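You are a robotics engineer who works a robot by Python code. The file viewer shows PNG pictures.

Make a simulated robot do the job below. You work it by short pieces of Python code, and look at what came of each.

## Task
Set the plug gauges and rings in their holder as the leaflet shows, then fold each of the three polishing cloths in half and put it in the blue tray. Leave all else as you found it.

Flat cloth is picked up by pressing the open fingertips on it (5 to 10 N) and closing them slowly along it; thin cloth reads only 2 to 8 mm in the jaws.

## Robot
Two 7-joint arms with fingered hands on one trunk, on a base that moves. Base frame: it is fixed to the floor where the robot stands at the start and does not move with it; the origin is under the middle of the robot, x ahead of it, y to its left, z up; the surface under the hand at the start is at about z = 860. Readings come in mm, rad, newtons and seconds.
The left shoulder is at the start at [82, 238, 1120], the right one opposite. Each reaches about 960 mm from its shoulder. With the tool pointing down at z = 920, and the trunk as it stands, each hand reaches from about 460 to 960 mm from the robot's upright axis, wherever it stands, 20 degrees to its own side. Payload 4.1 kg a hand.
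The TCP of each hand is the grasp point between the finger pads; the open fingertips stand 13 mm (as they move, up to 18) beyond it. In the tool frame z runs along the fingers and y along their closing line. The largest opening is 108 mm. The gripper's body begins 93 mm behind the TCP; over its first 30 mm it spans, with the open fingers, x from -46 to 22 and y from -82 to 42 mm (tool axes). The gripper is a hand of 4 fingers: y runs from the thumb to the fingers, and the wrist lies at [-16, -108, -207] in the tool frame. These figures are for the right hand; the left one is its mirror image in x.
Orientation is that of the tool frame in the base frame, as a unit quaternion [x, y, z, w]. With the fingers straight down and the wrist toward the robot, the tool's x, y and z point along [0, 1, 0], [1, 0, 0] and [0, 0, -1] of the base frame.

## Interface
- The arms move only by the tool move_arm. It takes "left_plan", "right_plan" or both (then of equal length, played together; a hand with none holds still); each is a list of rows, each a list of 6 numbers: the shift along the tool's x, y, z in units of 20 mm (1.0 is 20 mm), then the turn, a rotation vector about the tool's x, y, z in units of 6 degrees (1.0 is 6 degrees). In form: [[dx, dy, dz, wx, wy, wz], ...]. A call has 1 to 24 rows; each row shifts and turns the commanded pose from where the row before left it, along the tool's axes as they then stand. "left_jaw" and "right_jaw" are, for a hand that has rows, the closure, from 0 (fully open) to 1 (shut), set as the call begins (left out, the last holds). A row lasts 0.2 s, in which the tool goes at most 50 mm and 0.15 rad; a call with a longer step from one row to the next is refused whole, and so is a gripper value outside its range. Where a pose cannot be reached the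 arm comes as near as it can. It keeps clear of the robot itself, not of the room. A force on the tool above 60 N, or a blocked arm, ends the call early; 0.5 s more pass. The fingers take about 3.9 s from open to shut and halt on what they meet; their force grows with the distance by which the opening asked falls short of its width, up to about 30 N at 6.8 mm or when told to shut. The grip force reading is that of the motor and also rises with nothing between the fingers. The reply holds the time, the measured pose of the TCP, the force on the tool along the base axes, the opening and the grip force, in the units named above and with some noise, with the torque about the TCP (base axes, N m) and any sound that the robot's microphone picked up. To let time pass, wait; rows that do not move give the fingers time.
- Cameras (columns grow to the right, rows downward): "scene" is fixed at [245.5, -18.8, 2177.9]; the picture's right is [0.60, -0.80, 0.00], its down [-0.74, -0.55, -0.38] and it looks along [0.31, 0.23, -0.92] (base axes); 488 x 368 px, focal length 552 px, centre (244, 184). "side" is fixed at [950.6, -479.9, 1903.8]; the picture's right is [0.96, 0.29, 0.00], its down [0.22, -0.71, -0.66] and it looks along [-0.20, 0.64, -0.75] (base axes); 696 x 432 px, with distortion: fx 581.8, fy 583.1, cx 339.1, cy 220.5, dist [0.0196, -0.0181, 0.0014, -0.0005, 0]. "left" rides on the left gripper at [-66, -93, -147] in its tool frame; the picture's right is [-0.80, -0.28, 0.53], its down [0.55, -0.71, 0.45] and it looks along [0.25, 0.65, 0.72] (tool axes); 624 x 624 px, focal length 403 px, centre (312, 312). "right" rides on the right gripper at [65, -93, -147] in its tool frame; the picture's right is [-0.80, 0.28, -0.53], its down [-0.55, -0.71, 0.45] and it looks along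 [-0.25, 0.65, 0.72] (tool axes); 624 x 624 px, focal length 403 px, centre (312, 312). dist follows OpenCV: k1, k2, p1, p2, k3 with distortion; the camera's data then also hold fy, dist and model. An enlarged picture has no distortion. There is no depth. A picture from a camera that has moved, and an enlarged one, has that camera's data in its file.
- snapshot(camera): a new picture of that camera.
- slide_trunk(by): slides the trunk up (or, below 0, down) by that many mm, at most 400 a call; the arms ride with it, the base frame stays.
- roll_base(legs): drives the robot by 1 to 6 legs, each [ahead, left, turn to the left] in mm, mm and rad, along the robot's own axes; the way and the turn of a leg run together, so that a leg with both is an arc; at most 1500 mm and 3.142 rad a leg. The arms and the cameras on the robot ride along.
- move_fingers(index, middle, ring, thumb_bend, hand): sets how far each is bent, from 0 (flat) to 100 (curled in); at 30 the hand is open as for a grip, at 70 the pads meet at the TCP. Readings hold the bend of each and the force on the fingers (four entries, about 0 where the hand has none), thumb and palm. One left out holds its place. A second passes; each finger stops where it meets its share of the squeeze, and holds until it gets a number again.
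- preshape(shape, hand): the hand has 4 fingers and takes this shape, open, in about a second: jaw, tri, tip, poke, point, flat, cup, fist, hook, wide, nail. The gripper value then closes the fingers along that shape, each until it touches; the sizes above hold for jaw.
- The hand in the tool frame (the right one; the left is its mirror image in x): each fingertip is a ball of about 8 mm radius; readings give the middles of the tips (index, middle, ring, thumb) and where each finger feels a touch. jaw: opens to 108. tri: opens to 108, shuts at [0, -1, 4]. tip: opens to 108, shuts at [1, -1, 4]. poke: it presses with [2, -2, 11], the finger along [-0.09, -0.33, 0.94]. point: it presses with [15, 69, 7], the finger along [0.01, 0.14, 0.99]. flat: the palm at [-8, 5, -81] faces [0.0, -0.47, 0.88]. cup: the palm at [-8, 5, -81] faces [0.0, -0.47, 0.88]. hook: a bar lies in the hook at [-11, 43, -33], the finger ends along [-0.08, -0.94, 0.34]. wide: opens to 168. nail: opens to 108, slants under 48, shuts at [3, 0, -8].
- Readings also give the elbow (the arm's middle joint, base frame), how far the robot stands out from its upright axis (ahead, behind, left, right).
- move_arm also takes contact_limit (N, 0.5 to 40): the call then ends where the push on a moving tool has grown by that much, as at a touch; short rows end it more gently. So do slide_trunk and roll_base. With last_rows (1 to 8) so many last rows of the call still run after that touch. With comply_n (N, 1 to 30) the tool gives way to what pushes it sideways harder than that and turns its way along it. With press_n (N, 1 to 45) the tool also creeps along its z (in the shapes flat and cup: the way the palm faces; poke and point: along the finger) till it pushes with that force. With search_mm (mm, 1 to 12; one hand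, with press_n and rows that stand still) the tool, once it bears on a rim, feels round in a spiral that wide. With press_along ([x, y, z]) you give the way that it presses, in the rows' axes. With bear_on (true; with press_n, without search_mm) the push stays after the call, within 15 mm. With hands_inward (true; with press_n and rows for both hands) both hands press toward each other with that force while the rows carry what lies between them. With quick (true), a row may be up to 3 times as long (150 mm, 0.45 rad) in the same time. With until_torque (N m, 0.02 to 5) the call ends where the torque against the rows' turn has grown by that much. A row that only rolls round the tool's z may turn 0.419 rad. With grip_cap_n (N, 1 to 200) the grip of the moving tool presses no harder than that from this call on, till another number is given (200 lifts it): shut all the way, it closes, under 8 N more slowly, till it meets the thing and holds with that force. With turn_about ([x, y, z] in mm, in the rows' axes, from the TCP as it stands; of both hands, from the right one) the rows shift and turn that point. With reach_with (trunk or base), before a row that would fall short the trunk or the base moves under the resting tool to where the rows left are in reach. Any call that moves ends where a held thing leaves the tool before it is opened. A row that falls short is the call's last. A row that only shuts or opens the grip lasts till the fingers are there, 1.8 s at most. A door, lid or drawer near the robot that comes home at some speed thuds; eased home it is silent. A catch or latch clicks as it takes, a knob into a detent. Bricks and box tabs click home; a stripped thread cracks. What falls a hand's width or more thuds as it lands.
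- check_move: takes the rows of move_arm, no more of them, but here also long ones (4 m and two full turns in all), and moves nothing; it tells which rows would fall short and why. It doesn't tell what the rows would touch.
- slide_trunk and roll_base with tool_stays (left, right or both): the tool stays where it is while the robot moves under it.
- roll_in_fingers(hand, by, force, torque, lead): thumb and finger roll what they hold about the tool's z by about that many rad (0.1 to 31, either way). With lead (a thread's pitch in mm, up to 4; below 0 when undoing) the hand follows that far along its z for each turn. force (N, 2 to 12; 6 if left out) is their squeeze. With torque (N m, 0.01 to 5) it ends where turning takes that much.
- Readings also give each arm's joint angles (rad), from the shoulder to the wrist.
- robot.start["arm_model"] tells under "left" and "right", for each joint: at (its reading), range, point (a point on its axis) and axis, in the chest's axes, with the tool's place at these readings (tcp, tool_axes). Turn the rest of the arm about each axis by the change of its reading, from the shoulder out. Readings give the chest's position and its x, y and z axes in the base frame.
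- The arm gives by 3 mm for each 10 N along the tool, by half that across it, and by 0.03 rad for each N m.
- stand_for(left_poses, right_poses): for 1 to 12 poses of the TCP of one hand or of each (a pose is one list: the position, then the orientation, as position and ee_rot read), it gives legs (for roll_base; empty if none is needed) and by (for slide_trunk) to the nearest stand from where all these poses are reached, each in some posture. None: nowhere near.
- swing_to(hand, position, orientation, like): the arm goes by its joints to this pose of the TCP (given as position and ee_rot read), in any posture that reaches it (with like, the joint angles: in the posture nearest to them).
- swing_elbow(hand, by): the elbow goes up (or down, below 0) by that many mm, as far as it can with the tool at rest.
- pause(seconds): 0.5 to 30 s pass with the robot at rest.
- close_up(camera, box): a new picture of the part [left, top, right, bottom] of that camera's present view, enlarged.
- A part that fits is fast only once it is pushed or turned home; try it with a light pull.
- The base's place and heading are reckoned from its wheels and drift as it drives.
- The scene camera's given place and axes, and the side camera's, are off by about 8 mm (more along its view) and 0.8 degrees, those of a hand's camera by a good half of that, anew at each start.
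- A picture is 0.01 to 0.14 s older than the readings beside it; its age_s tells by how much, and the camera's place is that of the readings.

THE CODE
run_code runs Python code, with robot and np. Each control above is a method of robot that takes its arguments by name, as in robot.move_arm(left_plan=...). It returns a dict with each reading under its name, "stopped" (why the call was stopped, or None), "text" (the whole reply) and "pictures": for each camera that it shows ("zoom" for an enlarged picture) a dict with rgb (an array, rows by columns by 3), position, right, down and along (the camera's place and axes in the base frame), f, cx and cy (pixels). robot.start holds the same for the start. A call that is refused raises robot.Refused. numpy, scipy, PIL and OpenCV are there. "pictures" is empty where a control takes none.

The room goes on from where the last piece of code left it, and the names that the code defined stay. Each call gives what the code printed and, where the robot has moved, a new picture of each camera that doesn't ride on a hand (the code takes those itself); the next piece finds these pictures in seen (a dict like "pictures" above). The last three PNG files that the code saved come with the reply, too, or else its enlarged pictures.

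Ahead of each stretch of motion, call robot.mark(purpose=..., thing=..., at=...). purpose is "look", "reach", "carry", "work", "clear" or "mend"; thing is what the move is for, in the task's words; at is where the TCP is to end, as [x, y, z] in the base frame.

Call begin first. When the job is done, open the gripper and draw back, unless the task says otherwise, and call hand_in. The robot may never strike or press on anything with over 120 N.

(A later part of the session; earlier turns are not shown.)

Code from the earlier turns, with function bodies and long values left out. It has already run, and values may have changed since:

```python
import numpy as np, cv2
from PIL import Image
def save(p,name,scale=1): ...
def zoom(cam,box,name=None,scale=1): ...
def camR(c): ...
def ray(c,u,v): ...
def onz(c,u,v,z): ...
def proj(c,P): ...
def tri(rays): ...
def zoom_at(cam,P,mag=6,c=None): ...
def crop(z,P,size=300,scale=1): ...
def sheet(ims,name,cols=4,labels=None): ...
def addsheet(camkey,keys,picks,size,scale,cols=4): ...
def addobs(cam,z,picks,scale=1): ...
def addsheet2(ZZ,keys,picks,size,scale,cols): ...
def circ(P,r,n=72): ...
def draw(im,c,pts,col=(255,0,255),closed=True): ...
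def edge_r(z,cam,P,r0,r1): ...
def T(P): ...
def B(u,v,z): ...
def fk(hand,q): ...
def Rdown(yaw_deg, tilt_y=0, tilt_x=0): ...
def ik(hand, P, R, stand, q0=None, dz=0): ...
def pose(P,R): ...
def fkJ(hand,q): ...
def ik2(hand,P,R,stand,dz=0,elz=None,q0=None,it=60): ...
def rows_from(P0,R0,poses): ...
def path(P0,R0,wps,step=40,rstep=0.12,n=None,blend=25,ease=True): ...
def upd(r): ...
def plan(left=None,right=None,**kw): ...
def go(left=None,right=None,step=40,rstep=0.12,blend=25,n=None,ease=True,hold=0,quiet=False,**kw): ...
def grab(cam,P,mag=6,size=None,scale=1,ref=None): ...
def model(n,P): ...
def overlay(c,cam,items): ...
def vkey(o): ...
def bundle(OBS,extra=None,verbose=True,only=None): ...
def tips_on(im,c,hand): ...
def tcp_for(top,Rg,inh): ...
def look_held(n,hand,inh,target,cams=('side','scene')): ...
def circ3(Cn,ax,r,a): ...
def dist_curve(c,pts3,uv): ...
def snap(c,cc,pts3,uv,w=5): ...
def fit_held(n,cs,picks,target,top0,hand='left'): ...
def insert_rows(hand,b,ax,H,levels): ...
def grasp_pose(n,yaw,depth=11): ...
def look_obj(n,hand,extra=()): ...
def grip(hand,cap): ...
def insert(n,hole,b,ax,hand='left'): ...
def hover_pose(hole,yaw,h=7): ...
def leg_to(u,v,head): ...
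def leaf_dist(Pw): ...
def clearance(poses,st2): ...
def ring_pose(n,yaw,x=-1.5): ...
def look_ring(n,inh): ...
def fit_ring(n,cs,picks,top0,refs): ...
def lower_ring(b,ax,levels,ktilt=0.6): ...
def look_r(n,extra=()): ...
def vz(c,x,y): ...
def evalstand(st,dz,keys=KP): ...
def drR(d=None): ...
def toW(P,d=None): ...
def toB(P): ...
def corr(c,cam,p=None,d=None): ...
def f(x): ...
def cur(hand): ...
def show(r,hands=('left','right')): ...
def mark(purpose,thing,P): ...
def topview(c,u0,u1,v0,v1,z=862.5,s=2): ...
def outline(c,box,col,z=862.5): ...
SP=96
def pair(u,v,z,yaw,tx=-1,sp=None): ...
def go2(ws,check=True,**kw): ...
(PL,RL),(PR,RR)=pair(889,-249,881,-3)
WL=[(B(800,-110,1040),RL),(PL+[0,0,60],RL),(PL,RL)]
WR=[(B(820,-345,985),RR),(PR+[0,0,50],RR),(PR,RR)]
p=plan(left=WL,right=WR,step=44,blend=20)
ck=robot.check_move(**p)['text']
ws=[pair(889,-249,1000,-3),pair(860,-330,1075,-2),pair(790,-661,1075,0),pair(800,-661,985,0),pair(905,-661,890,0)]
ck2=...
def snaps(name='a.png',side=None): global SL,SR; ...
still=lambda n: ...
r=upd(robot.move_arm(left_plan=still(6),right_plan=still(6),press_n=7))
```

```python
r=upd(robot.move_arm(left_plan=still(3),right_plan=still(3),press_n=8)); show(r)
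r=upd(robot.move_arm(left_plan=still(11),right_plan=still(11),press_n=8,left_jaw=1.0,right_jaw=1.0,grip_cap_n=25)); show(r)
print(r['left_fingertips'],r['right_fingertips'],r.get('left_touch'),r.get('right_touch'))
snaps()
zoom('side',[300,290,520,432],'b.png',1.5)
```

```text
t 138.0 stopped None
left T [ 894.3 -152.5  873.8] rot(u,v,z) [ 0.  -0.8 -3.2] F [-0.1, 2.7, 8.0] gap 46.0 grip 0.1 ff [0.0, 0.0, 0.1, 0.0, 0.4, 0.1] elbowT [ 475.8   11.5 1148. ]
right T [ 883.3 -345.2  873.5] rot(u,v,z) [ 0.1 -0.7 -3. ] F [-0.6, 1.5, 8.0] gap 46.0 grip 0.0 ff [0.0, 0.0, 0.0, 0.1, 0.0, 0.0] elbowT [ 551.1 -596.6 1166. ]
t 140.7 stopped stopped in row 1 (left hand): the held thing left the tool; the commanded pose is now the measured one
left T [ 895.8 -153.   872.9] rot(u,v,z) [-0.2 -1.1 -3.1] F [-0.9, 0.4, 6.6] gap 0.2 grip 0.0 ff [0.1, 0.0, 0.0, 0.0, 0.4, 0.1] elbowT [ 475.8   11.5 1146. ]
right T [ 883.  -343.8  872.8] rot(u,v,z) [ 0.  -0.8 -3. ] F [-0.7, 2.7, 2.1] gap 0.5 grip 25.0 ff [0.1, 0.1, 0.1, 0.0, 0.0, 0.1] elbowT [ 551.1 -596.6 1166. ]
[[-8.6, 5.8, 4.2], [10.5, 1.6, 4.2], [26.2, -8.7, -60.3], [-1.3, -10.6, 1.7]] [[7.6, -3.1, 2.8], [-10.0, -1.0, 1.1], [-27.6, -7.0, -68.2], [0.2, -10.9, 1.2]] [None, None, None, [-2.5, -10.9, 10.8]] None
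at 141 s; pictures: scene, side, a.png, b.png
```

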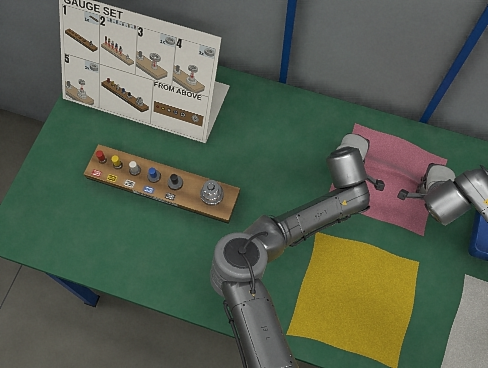

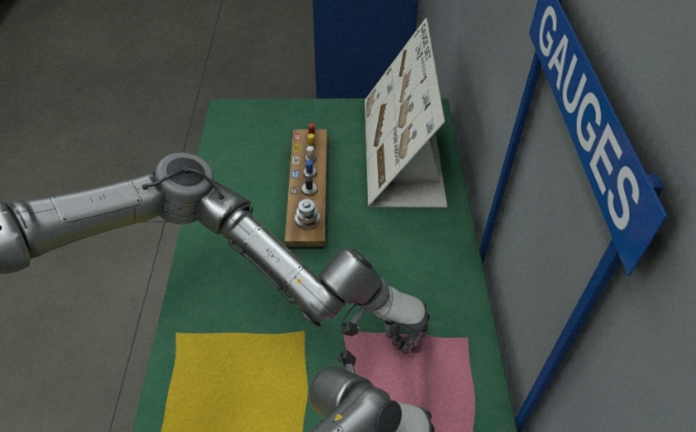

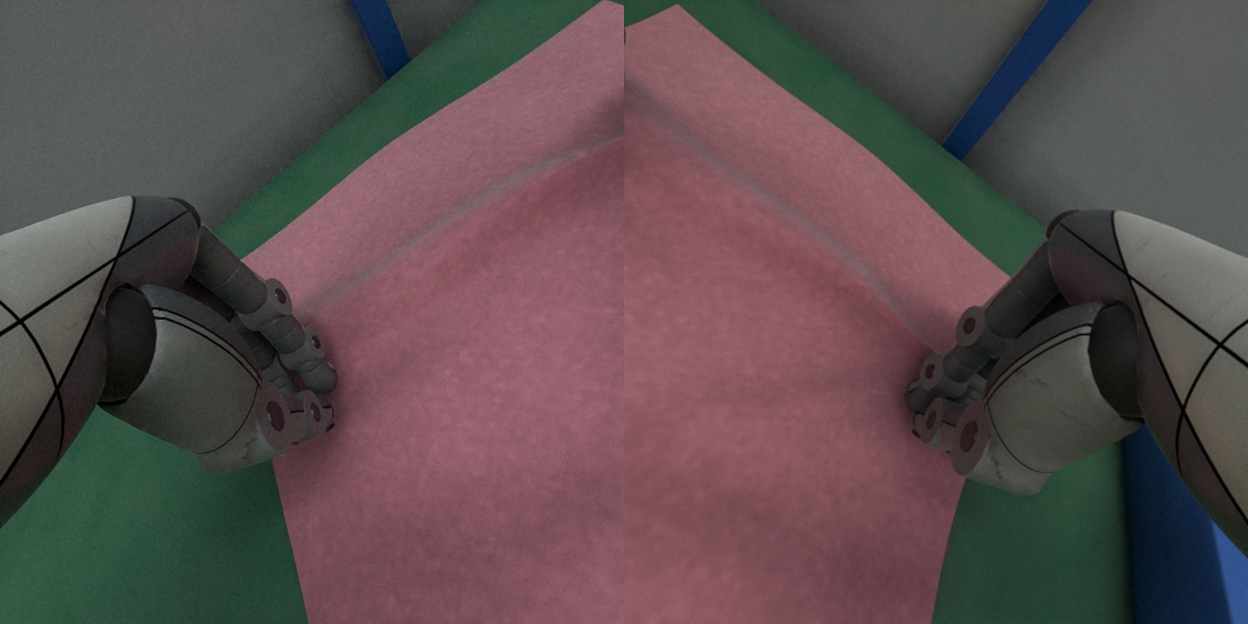

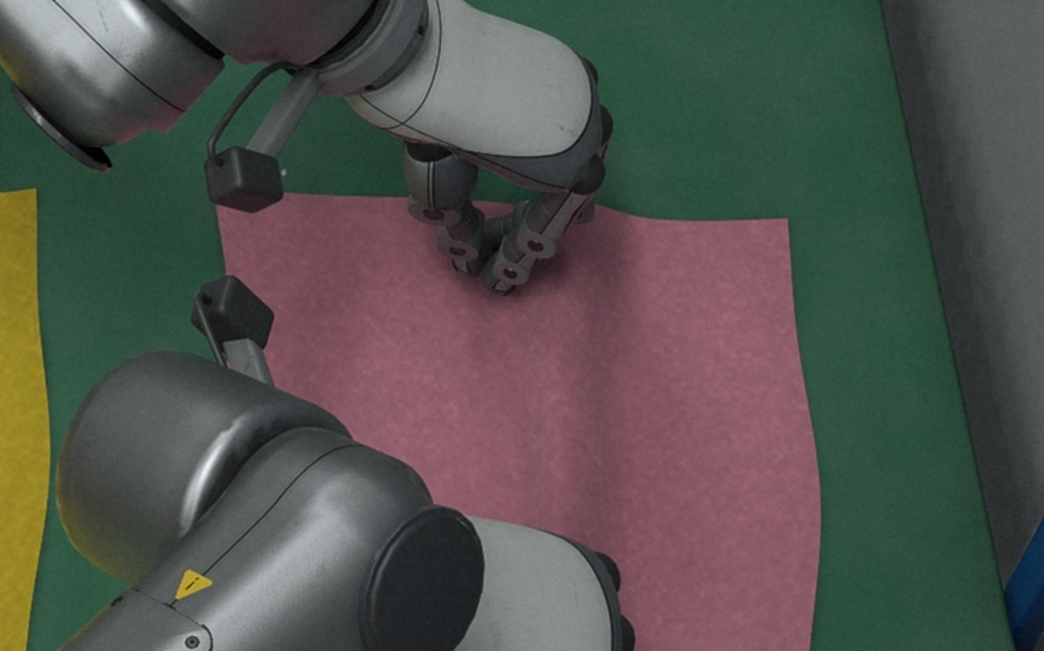

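```python
print(r['text'])
a=grab('left',cur('left')[0]-[0,0,8],mag=3.5); b_=grab('right',cur('right')[0]-[0,0,8],mag=3.5)
ims=[]
for c,h in((a,'left'),(b_,'right')):
    im=np.clip(np.asarray(c['rgb']).astype(float)*1.7,0,255).astype(np.uint8); tips_on(im,corr(c,h),h); ims.append(im)
sheet(ims,'a.png',2)
zs=zoom('scene',[290,100,488,260]); cz=corr(zs,'scene')
sheet([topview(cz,700,1080,-430,-70,s=1.7),topview(corr(SL,'left'),700,1080,-430,-70,s=1.7),topview(corr(SR,'right'),700,1080,-430,-70,s=1.7)],'b.png',3)
c=grab('side',cur('left')[0],mag=6); save(c,'c.png',1.5)
```

```text
time_s: 140.7
left_position: [893.9, 125.1, 872.9]
left_ee_rot: [0.614, 0.789, 0.007, 0.007]
left_force: [-0.9, 0.4, 6.6]
left_moment: [-0.1, -0.1, -0.02]
left_finger_gap: 0.2
left_grip_force: 0.0
left_shape: tri
left_bend: [71.0, 72.0, 95.0, 68.0]
left_finger forces: [0.1, 0.0, 0.0, 0.0, 0.4, 0.1]
left_fingertips: [[-8.6, 5.8, 4.2], [10.5, 1.6, 4.2], [26.2, -8.7, -60.3], [-1.3, -10.6, 1.7]]
left_touch: [-, -, -, [-2.5, -10.9, 10.8]]
left_joint angles: [1.056, 0.911, -1.274, 1.403, 0.843, -0.805, 0.935]
left_elbow: [444.0, 157.0, 1146.0]
right_position: [938.5, -60.8, 872.8]
right_ee_rot: [0.613, 0.79, 0.006, 0.004]
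right_force: [-0.7, 2.7, 2.1]
right_moment: [-0.32, -0.02, -0.23]
right_finger_gap: 0.5
right_grip_force: 25.0
right_shape: tri
right_bend: [72.0, 73.0, 100.0, 64.0]
right_finger forces: [0.1, 0.1, 0.1, 0.0, 0.0, 0.1]
right_fingertips: [[7.6, -3.1, 2.8], [-10.0, -1.0, 1.1], [-27.6, -7.0, -68.2], [0.2, -10.9, 1.2]]
right_joint angles: [1.417, 0.08, -1.244, 0.592, -2.295, 1.014, -2.124]
right_elbow: [697.0, -401.0, 1166.0]
left joints allow a turn about the tool's z of: [1.047, -0.524]
right joints allow a turn about the tool's z of: [0.349, -0.524]
trunk travel left (down, up): [-733.0, 207.0]
robot x, y, heading: [223.5, -406.5, 0.305]
stands out: [850.0, 290.0, 540.0, 310.0]
chest position: [224.8, -400.2, 1225.8]
chest axes: [[0.9541, 0.2995, -0.0043], [-0.2995, 0.9541, -0.0015], [0.0036, 0.0027, 1.0]]
stopped in row 1 (left hand): the held thing left the tool; the commanded pose is now the measured one
at 141 s; pictures: a.png, b.png, c.png
```

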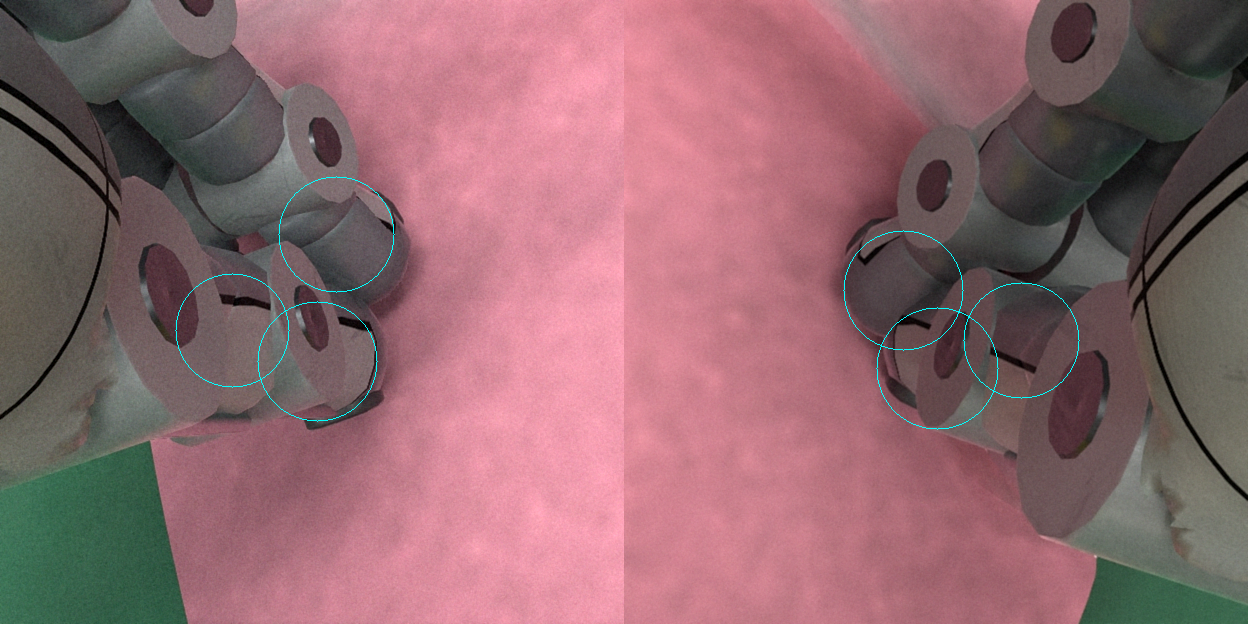

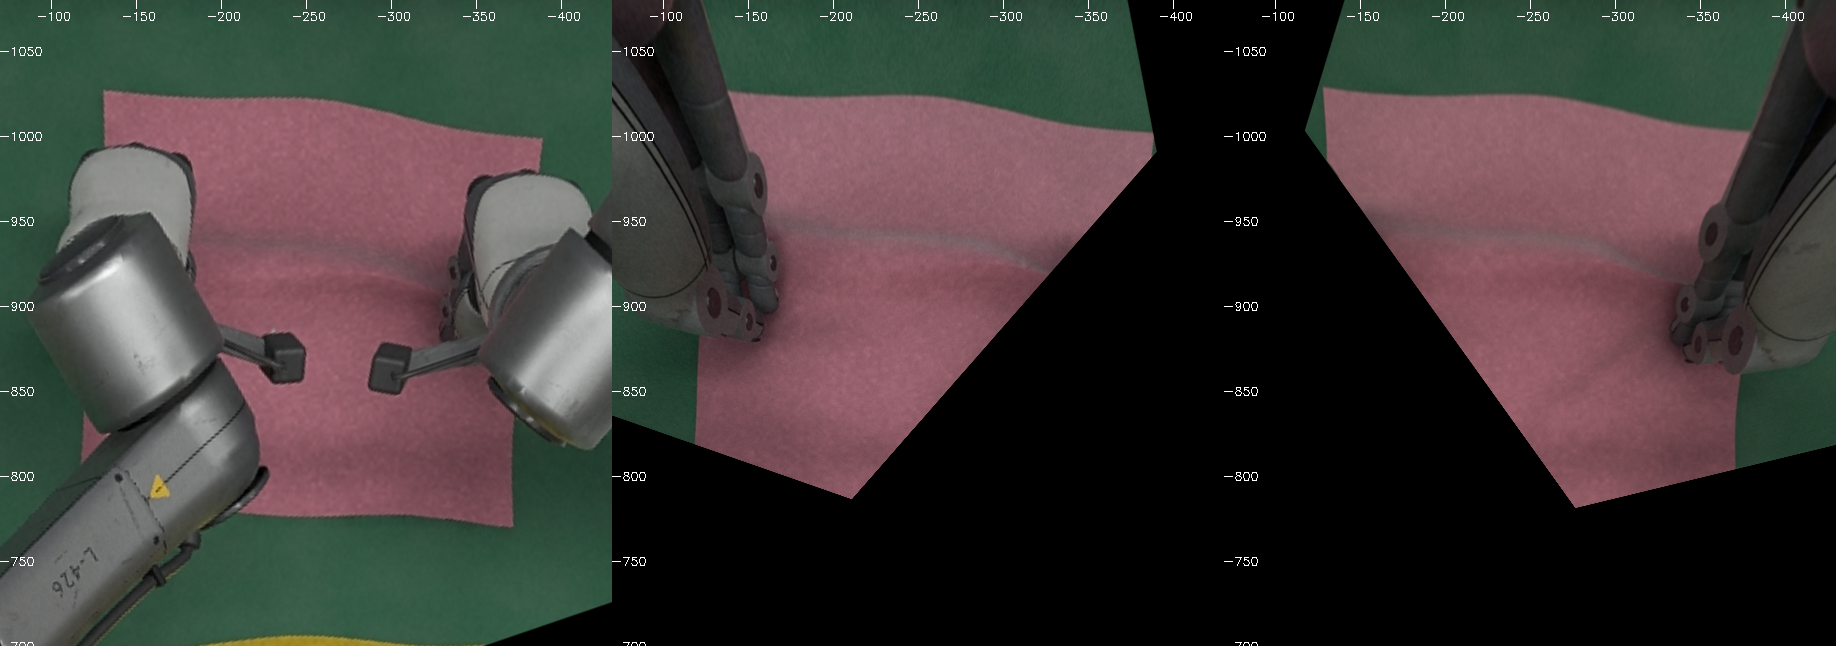

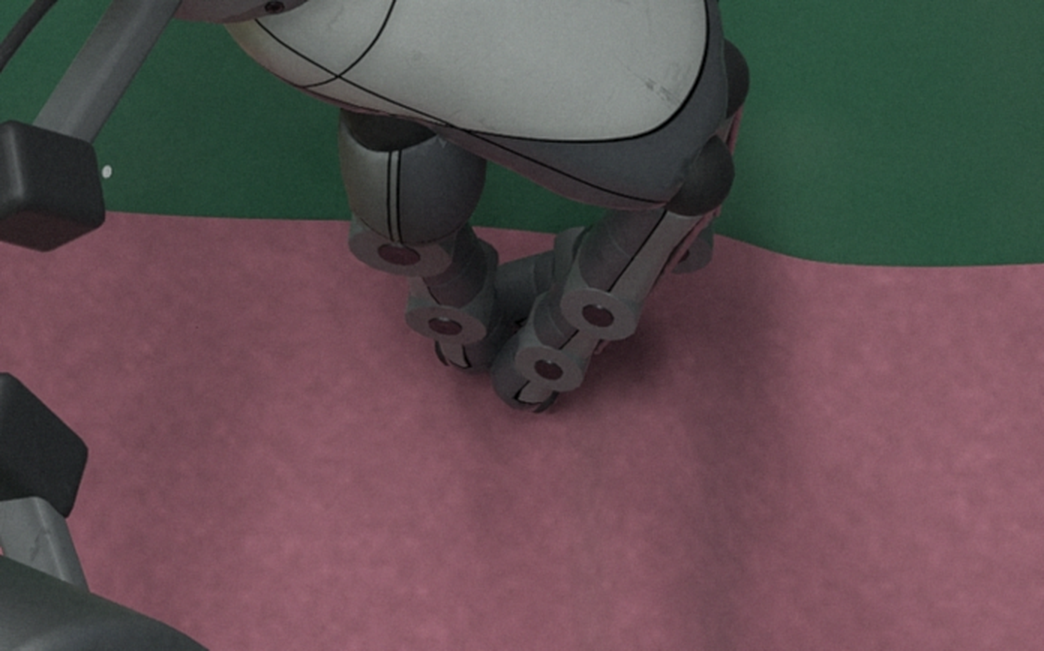

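```python
PL,RL=cur('left'); PR,RR=cur('right')
mark('mend','pink polishing cloth',PL+[0,0,30])
r=go(left=[(PL+[0,0,30],Rdown(-4,0,1))],right=[(PR+[0,0,22],Rdown(-4,0,0))],step=9)
print(r['left_moment'],r['right_moment'])
snaps()
zoom('side',[300,290,520,432],'b.png',1.5)
```

```text
t 143.5 stopped None
left T [ 893.9 -152.7  899.7] rot(u,v,z) [-0.   1.  -3.8] F [0.4, 0.3, -0.1] gap 0.0 grip 2.9 ff [0.0, 0.2, 0.0, 0.0, 0.0, 0.1] elbowT [ 478.9   14.7 1166. ]
right T [ 883.9 -343.9  893.7] rot(u,v,z) [ 0.2 -0.  -4.1] F [-1.1, 0.1, -0.9] gap 1.4 grip 3.3 ff [0.1, 0.0, 0.0, 0.0, 0.1, 0.0] elbowT [ 554.3 -599.7 1179. ]
[-0.11, 0.02, -0.15] [-0.06, -0.3, -0.3]
at 144 s; pictures: scene, side, a.png, b.png
```

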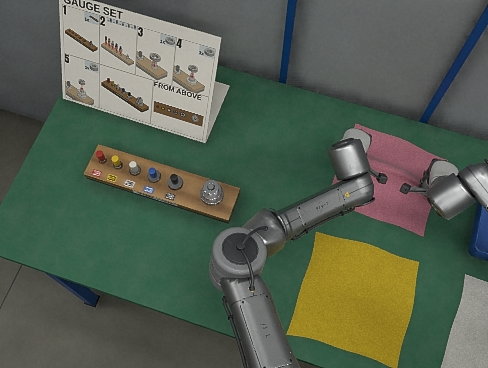

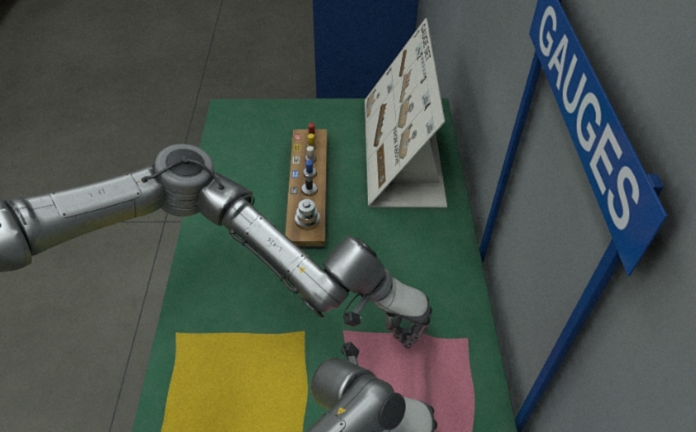

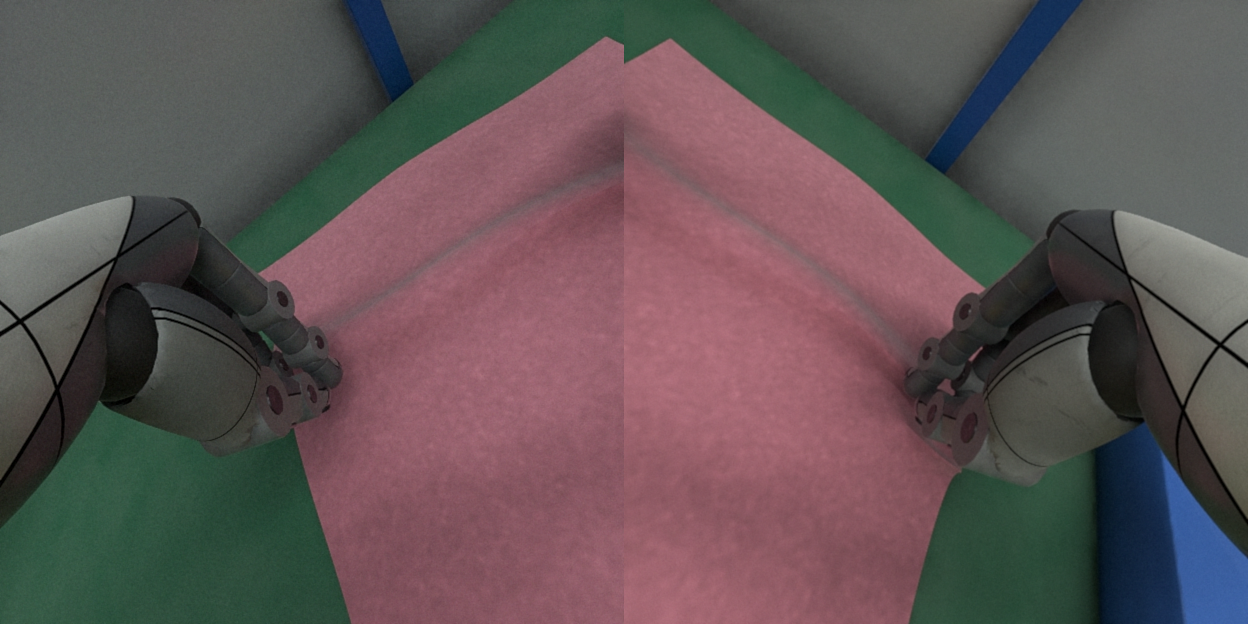

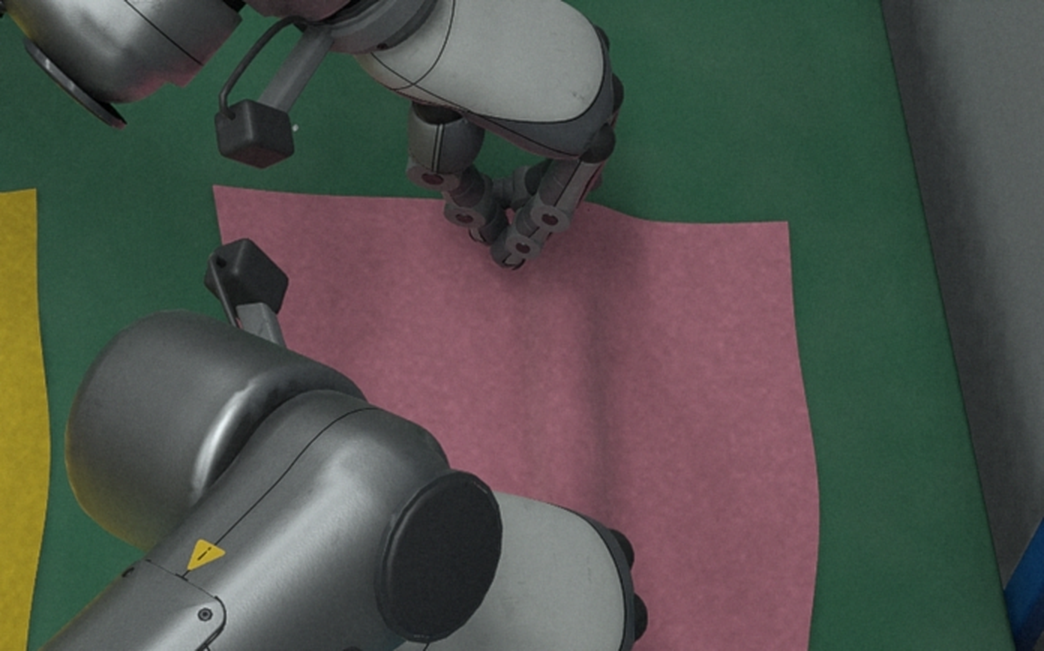

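```python
b_=grab('right',cur('right')[0]-[0,0,8],mag=2.8); im=np.clip(np.asarray(b_['rgb']).astype(float)*1.6,0,255).astype(np.uint8); tips_on(im,corr(b_,'right'),'right')
a=zoom('left',[470,0,624,154]); im2=np.clip(np.asarray(a['rgb']).astype(float)*1.6,0,255).astype(np.uint8)
c=grab('scene',cur('right')[0]-[0,0,10],mag=6,size=312,scale=2); im3=np.clip(np.asarray(c['rgb']).astype(float)*1.3,0,255).astype(np.uint8); tips_on(im3,corr(c,'scene'),'right')
sheet([im,im2,im3],'a.png',3)
zs=zoom('scene',[290,100,488,260]); cz=corr(zs,'scene')
sheet([topview(cz,700,1080,-430,-70,s=1.7),topview(corr(SL,'left'),700,1080,-430,-70,s=1.7),topview(corr(SR,'right'),700,1080,-430,-70,s=1.7)],'b.png',3)
print(r['left_fingertips'],r['right_fingertips'],r['right_bend'])
```

```text
[[-9.9, 5.8, 4.6], [11.2, -1.5, 1.4], [27.2, -7.5, -65.4], [-2.3, -0.9, 1.0]] [[10.9, 4.2, 4.7], [-9.8, -5.3, 0.2], [-26.8, -6.2, -67.7], [2.2, -4.9, -0.1]] [69.0, 74.0, 100.0, 66.0]
at 144 s; pictures: a.png, b.png
```

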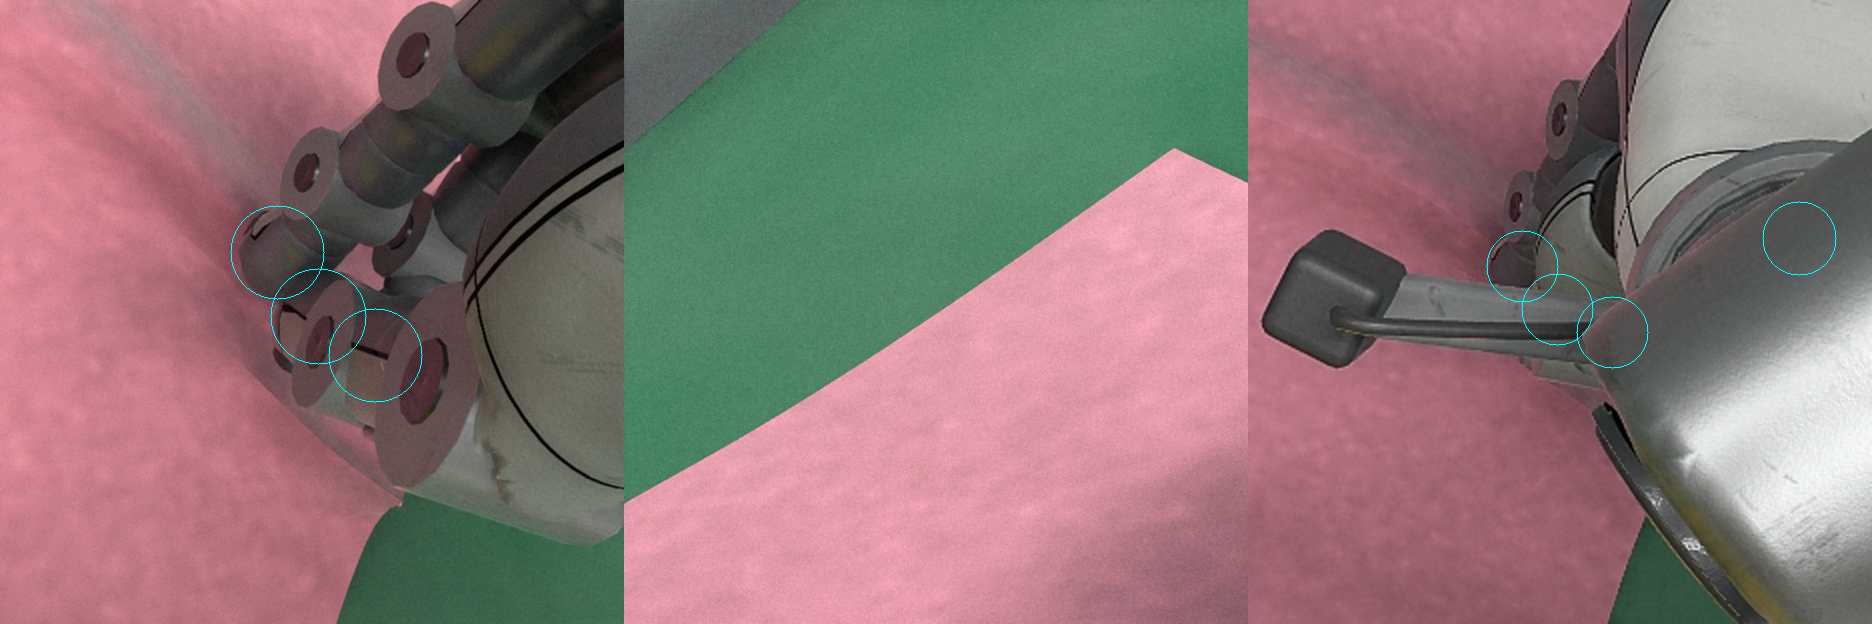

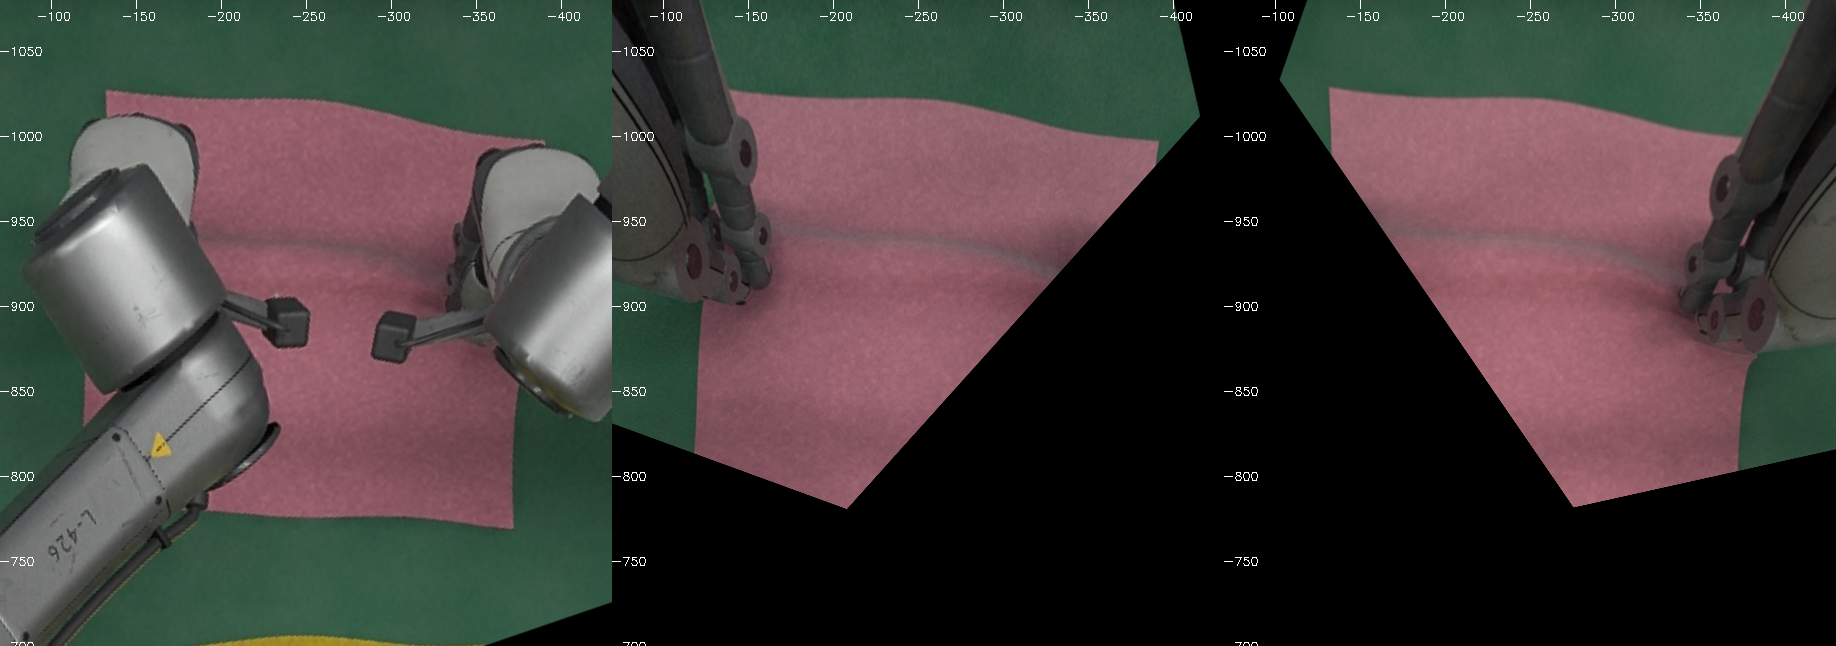

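```python
tL=B(903,-160,880); tR=B(887,-342,880); RgL=Rdown(-5,0,0.8); RgR=Rdown(-5,0,0.2)
mark('mend','pink polishing cloth',tR)
r=go(left=[(tL+[0,0,25],RgL)],right=[(tR+[0,0,25],RgR)],n=4,hold=7,left_jaw=0.18,right_jaw=0.18)
print(r['left_fingertips'],r['right_fingertips'])
r=go(left=[(tL,RgL)],right=[(tR,RgR)],step=10)
M0={h:np.array(r[h+'_moment']) for h in('left','right')}; F0={h:np.array(r[h+'_force']) for h in('left','right')}
print(r['left_fingertips'],r['right_fingertips'],M0)
r=upd(robot.move_arm(left_plan=still(9),right_plan=still(9),press_n=9.5)); show(r)
def balance(r):
    for h in('left','right'):
        dM=T(np.array(r[h+'_moment'])-M0[h]); dF=np.array(r[h+'_force'])-F0[h]; print(h,'dF',dF,'dM',dM.round(2).tolist(),'centre of push (u)',round(-dM[1]/max(dF[2],1)*1000),r[h+'_fingertips'],r.get(h+'_touch'))
balance(r); snaps()
```

```text
t 145.9 stopped None
left T [ 904.  -160.1  905.1] rot(u,v,z) [ 0.2  0.9 -5. ] F [-0.4, -0.7, 0.0] gap 88.5 grip 0.1 ff [0.0, 0.0, 0.0, 0.0, 0.1, 0.1] elbowT [ 486.4    5.  1168. ]
right T [ 886.7 -342.8  904.9] rot(u,v,z) [ 0.   0.2 -4.7] F [-2.3, 2.1, 0.4] gap 90.4 grip 0.1 ff [0.0, 0.0, 0.0, 0.0, 0.0, 0.0] elbowT [ 554.5 -595.5 1185. ]
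[[-9.4, 52.1, 5.3], [9.6, 50.5, 4.5], [27.0, -8.2, -58.7], [6.4, -51.7, 1.8]] [[9.7, 51.4, 2.7], [-9.8, 51.3, 3.8], [-26.4, -8.2, -60.2], [-6.2, -51.4, 2.8]]
t 147.2 stopped None
left T [ 902.1 -159.2  879.6] rot(u,v,z) [ 0.2  0.9 -5. ] F [0.1, -0.8, 0.4] gap 88.5 grip 0.0 ff [0.1, 0.0, 0.0, 0.0, 0.1, 0.1] elbowT [ 485.5    2.2 1153. ]
right T [ 887.4 -341.   879.7] rot(u,v,z) [-0.2  0.3 -5.2] F [-2.8, 1.4, 0.8] gap 90.4 grip 0.1 ff [0.0, 0.0, 0.1, 0.0, 0.0, 0.0] elbowT [ 548.6 -581.1 1173. ]
[[-9.4, 52.1, 5.3], [9.6, 50.5, 4.5], [27.0, -8.2, -58.7], [6.4, -51.7, 1.8]] [[9.7, 51.4, 2.7], [-9.8, 51.3, 3.8], [-26.4, -8.2, -60.2], [-6.2, -51.4, 2.8]] {'left': array([ 0.1, -0. ,  0.2]), 'right': array([-0.1, -0.4, -0.4])}
t 149.5 stopped None
left T [ 903.4 -160.3  873. ] rot(u,v,z) [ 0.2 -0.3 -5. ] F [-0.4, 0.3, 8.8] gap 87.6 grip 0.1 ff [0.1, 0.0, 0.0, 0.0, 0.0, 0.0] elbowT [ 484.6   -0.7 1145. ]
right T [ 887.2 -341.9  872.7] rot(u,v,z) [-0.4 -0.8 -5.4] F [-3.6, 0.0, 10.1] gap 86.0 grip 0.0 ff [0.0, 0.0, 0.0, 0.1, 0.0, 0.0] elbowT [ 545.9 -576.1 1168. ]
left dF [-0.5  1.1  8.4] dM [0.13, -0.4, -0.07] centre of push (u) 48 [[-9.4, 52.1, 5.3], [9.9, 50.6, 3.7], [27.0, -8.2, -58.7], [6.4, -51.7, 1.8]] None
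right dF [-0.8 -1.4  9.3] dM [-0.35, -0.4, -0.33] centre of push (u) 44 [[9.7, 51.4, 2.7], [-9.8, 50.3, 3.9], [-26.4, -8.2, -60.2], [-6.3, -52.2, 1.4]] None
at 150 s; pictures: scene, side, a.png
```

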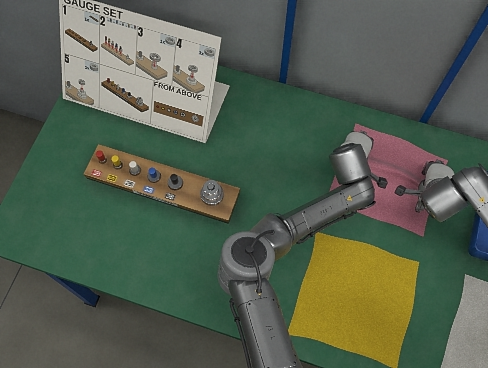

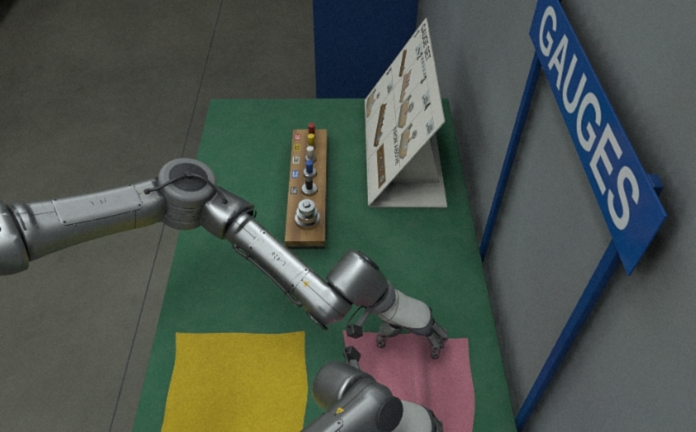

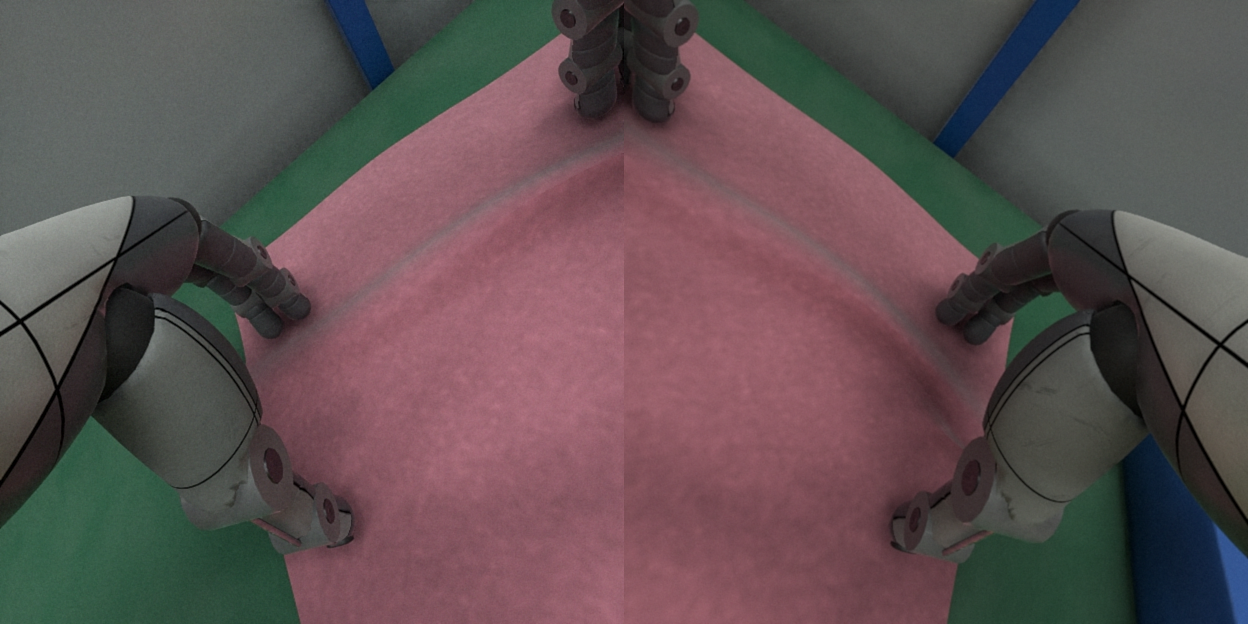

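```python
def tiltrows(deg,n=2,hold=4): return [[0,0,0,deg/6/n,0,0] for _ in range(n)]+still(hold)
r=upd(robot.move_arm(left_plan=tiltrows(-1.5),right_plan=tiltrows(-1.2),press_n=10)); show(r); balance(r)
```

```text
t 151.2 stopped None
left T [ 902.7 -159.8  872.9] rot(u,v,z) [-0.1 -1.  -5.2] F [1.1, -0.5, 9.4] gap 91.1 grip 13.5 ff [0.0, 0.0, 0.0, 0.0, 0.1, 0.0] elbowT [ 482.3    2.1 1143. ]
right T [ 885.4 -342.   873. ] rot(u,v,z) [-0.4 -0.8 -5.3] F [-5.2, 3.1, 8.7] gap 87.9 grip 5.9 ff [0.0, 0.0, 0.0, 0.0, 0.1, 0.0] elbowT [ 546.3 -578.3 1169. ]
left dF [1.  0.3 9. ] dM [0.12, 0.17, -0.1] centre of push (u) -19 [[-9.4, 52.1, 5.3], [8.9, 52.2, 3.8], [27.2, -9.0, -60.8], [6.0, -50.2, 3.3]] None
right dF [-2.4  1.7  7.9] dM [-0.23, 0.4, -0.07] centre of push (u) -50 [[9.7, 45.9, 4.8], [-10.5, 49.2, 4.6], [-27.2, -8.0, -62.7], [-5.8, -48.9, 3.5]] None
at 151 s; pictures: scene, side
```

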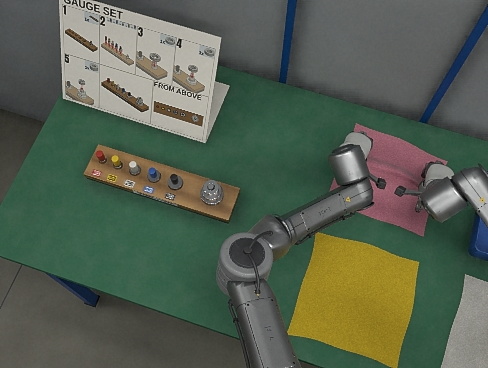

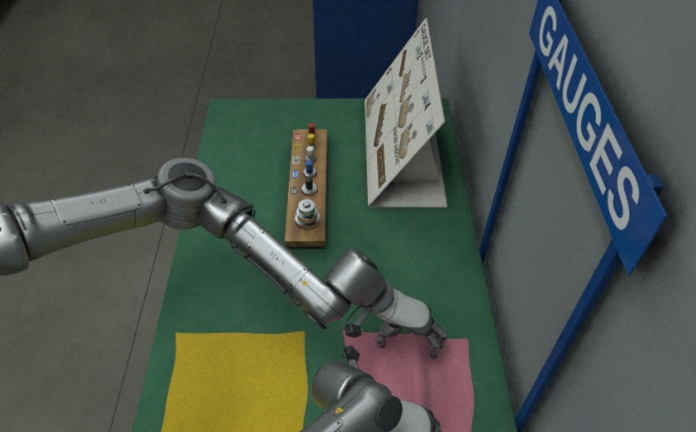

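```python
mark('work','pink polishing cloth',cur('right')[0])
r=upd(robot.move_arm(left_plan=still(11),right_plan=still(11),press_n=9,left_jaw=0.62,right_jaw=0.62,grip_cap_n=25)); show(r); balance(r)
snaps()
zoom('side',[300,290,520,432],'b.png',1.5)
zs=zoom('scene',[290,100,488,260]); cz=corr(zs,'scene'); Image.fromarray(topview(cz,700,1080,-430,-70,s=1.7)).save('c.png')
```

```text
t 152.5 stopped stopped in row 3 (left hand): the held thing left the tool; the commanded pose is now the measured one
left T [ 906.1 -160.   874. ] rot(u,v,z) [-0.4 -1.3 -5.2] F [0.5, -0.4, 0.3] gap 34.5 grip 0.1 ff [0.0, 0.0, 0.0, 0.0, 0.0, 0.0] elbowT [ 481.7    3.4 1144. ]
right T [ 888.6 -341.2  872.7] rot(u,v,z) [-0.5 -0.9 -5.2] F [-3.0, 1.1, 0.4] gap 21.4 grip 23.2 ff [0.0, 0.0, 0.0, 0.1, 0.0, 0.0] elbowT [ 547.  -579.6 1169. ]
left dF [ 0.4  0.4 -0.1] dM [-0.26, -0.03, -0.16] centre of push (u) 26 [[-10.4, 29.1, 5.6], [9.1, 27.6, 4.4], [27.1, -7.0, -61.8], [2.4, -25.3, 3.4]] None
right dF [-0.2 -0.3 -0.4] dM [-0.17, -0.2, 0.11] centre of push (u) 200 [[8.0, 15.0, 2.9], [-10.2, 14.0, 2.9], [-26.9, -4.2, -72.1], [3.5, -0.4, -4.7]] None
at 153 s; pictures: scene, side, a.png, b.png, c.png
```

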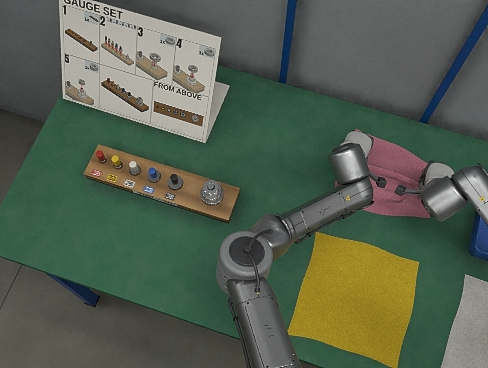

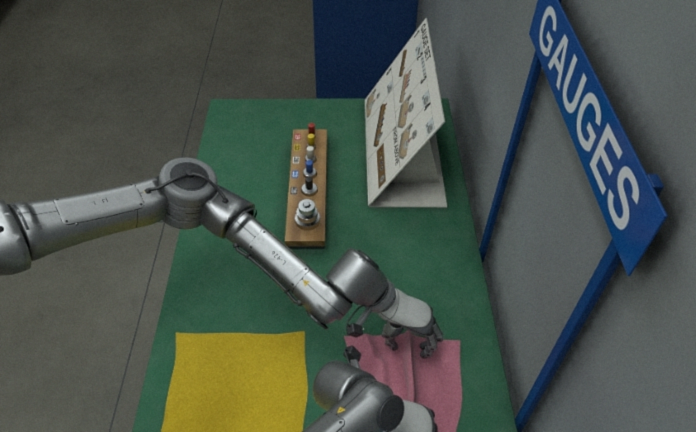

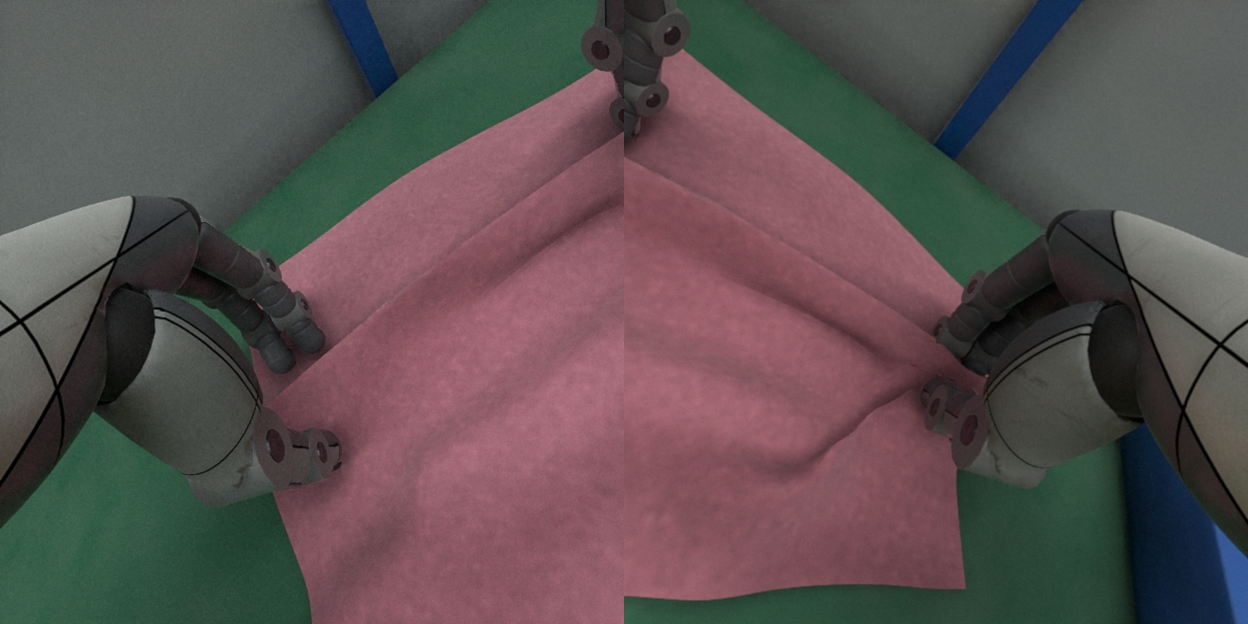

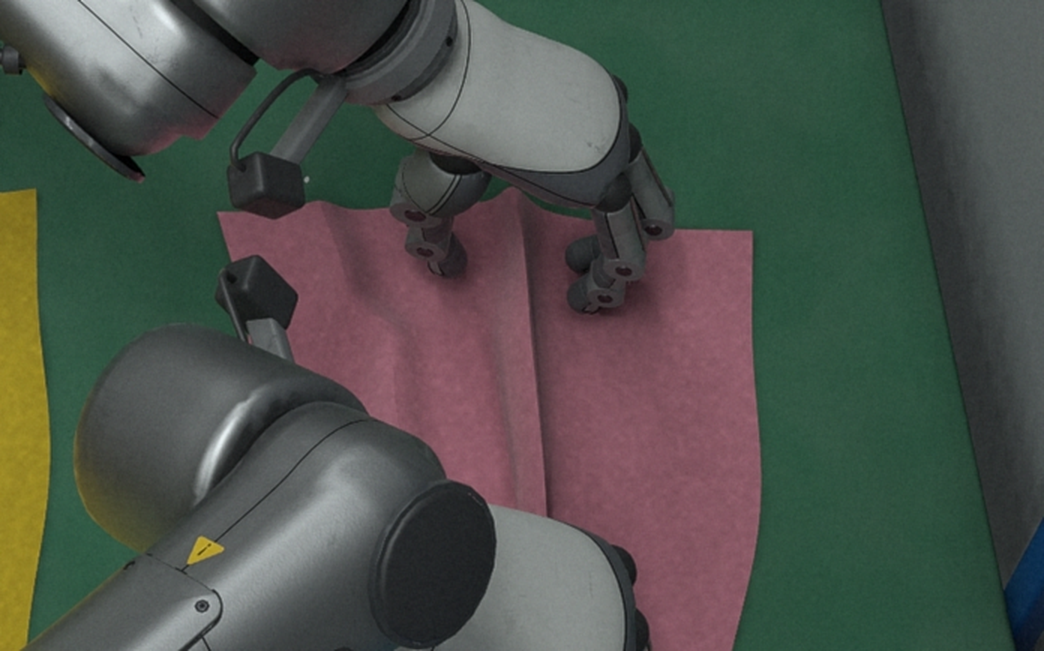

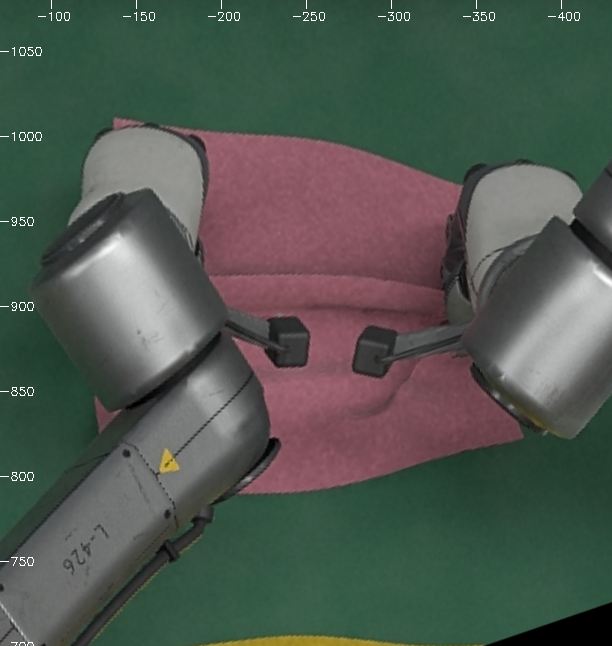

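```python
s_=robot.snapshot(camera='right'); print(s_.keys()); print(r['text'])
a=grab('left',cur('left')[0]-[0,0,8],mag=2.2); b_=grab('right',cur('right')[0]-[0,0,8],mag=3)
ims=[]
for c,h in((a,'left'),(b_,'right')):
    im=np.clip(np.asarray(c['rgb']).astype(float)*1.6,0,255).astype(np.uint8); tips_on(im,corr(c,h),h); ims.append(im)
sheet(ims,'a.png',2)
zd=zoom('side',[320,300,490,432]); 
sheet([topview(corr(zd,'side'),700,1080,-430,-70,s=1.7),topview(corr(SL,'left'),700,1080,-430,-70,s=1.7),topview(corr(SR,'right'),700,1080,-430,-70,s=1.7)],'b.png',3)
```

```text
dict_keys(['stopped', 'text', 'taken', 'pictures'])
time_s: 152.5
left_position: [905.8, 121.5, 874.0]
left_ee_rot: [0.629, 0.778, 0.007, 0.01]
left_force: [0.5, -0.4, 0.3]
left_mean force: [3.67, 1.16, 7.57]
left_moment: [-0.17, -0.13, 0.03]
left_finger_gap: 34.5
left_grip_force: 0.1
left_shape: tri
left_bend: [55.0, 55.0, 96.0, 57.0]
left_finger forces: [0.0, 0.0, 0.0, 0.0, 0.0, 0.0]
left_fingertips: [[-10.4, 29.1, 5.6], [9.1, 27.6, 4.4], [27.1, -7.0, -61.8], [2.4, -25.3, 3.4]]
left_joint angles: [1.063, 0.885, -1.255, 1.361, 0.881, -0.789, 0.862]
left_elbow: [452.0, 151.0, 1144.0]
right_position: [943.1, -56.7, 872.7]
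right_ee_rot: [0.629, 0.778, 0.004, 0.008]
right_force: [-3.0, 1.1, 0.4]
right_mean force: [-5.41, 1.63, 10.52]
right_moment: [-0.2, -0.65, -0.29]
right_finger_gap: 21.4
right_grip_force: 23.2
right_shape: tri
right_bend: [66.0, 67.0, 100.0, 63.0]
right_finger forces: [0.0, 0.0, 0.0, 0.1, 0.0, 0.0]
right_fingertips: [[8.0, 15.0, 2.9], [-10.2, 14.0, 2.9], [-26.9, -4.2, -72.1], [3.5, -0.4, -4.7]]
right_joint angles: [1.438, 0.04, -1.253, 0.51, -2.286, 1.014, -2.117]
right_elbow: [688.0, -386.0, 1169.0]
left joints allow a turn about the tool's z of: [1.047, -0.524]
right joints allow a turn about the tool's z of: [0.175, -0.524]
trunk travel left (down, up): [-733.0, 207.0]
robot x, y, heading: [223.5, -406.5, 0.305]
stands out: [880.0, 290.0, 530.0, 310.0]
chest position: [225.7, -399.5, 1225.5]
chest axes: [[0.9541, 0.2994, -0.0052], [-0.2995, 0.9541, -0.0019], [0.0044, 0.0034, 1.0]]
stopped in row 3 (left hand): the held thing left the tool; the commanded pose is now the measured one
at 153 s; pictures: a.png, b.png
```

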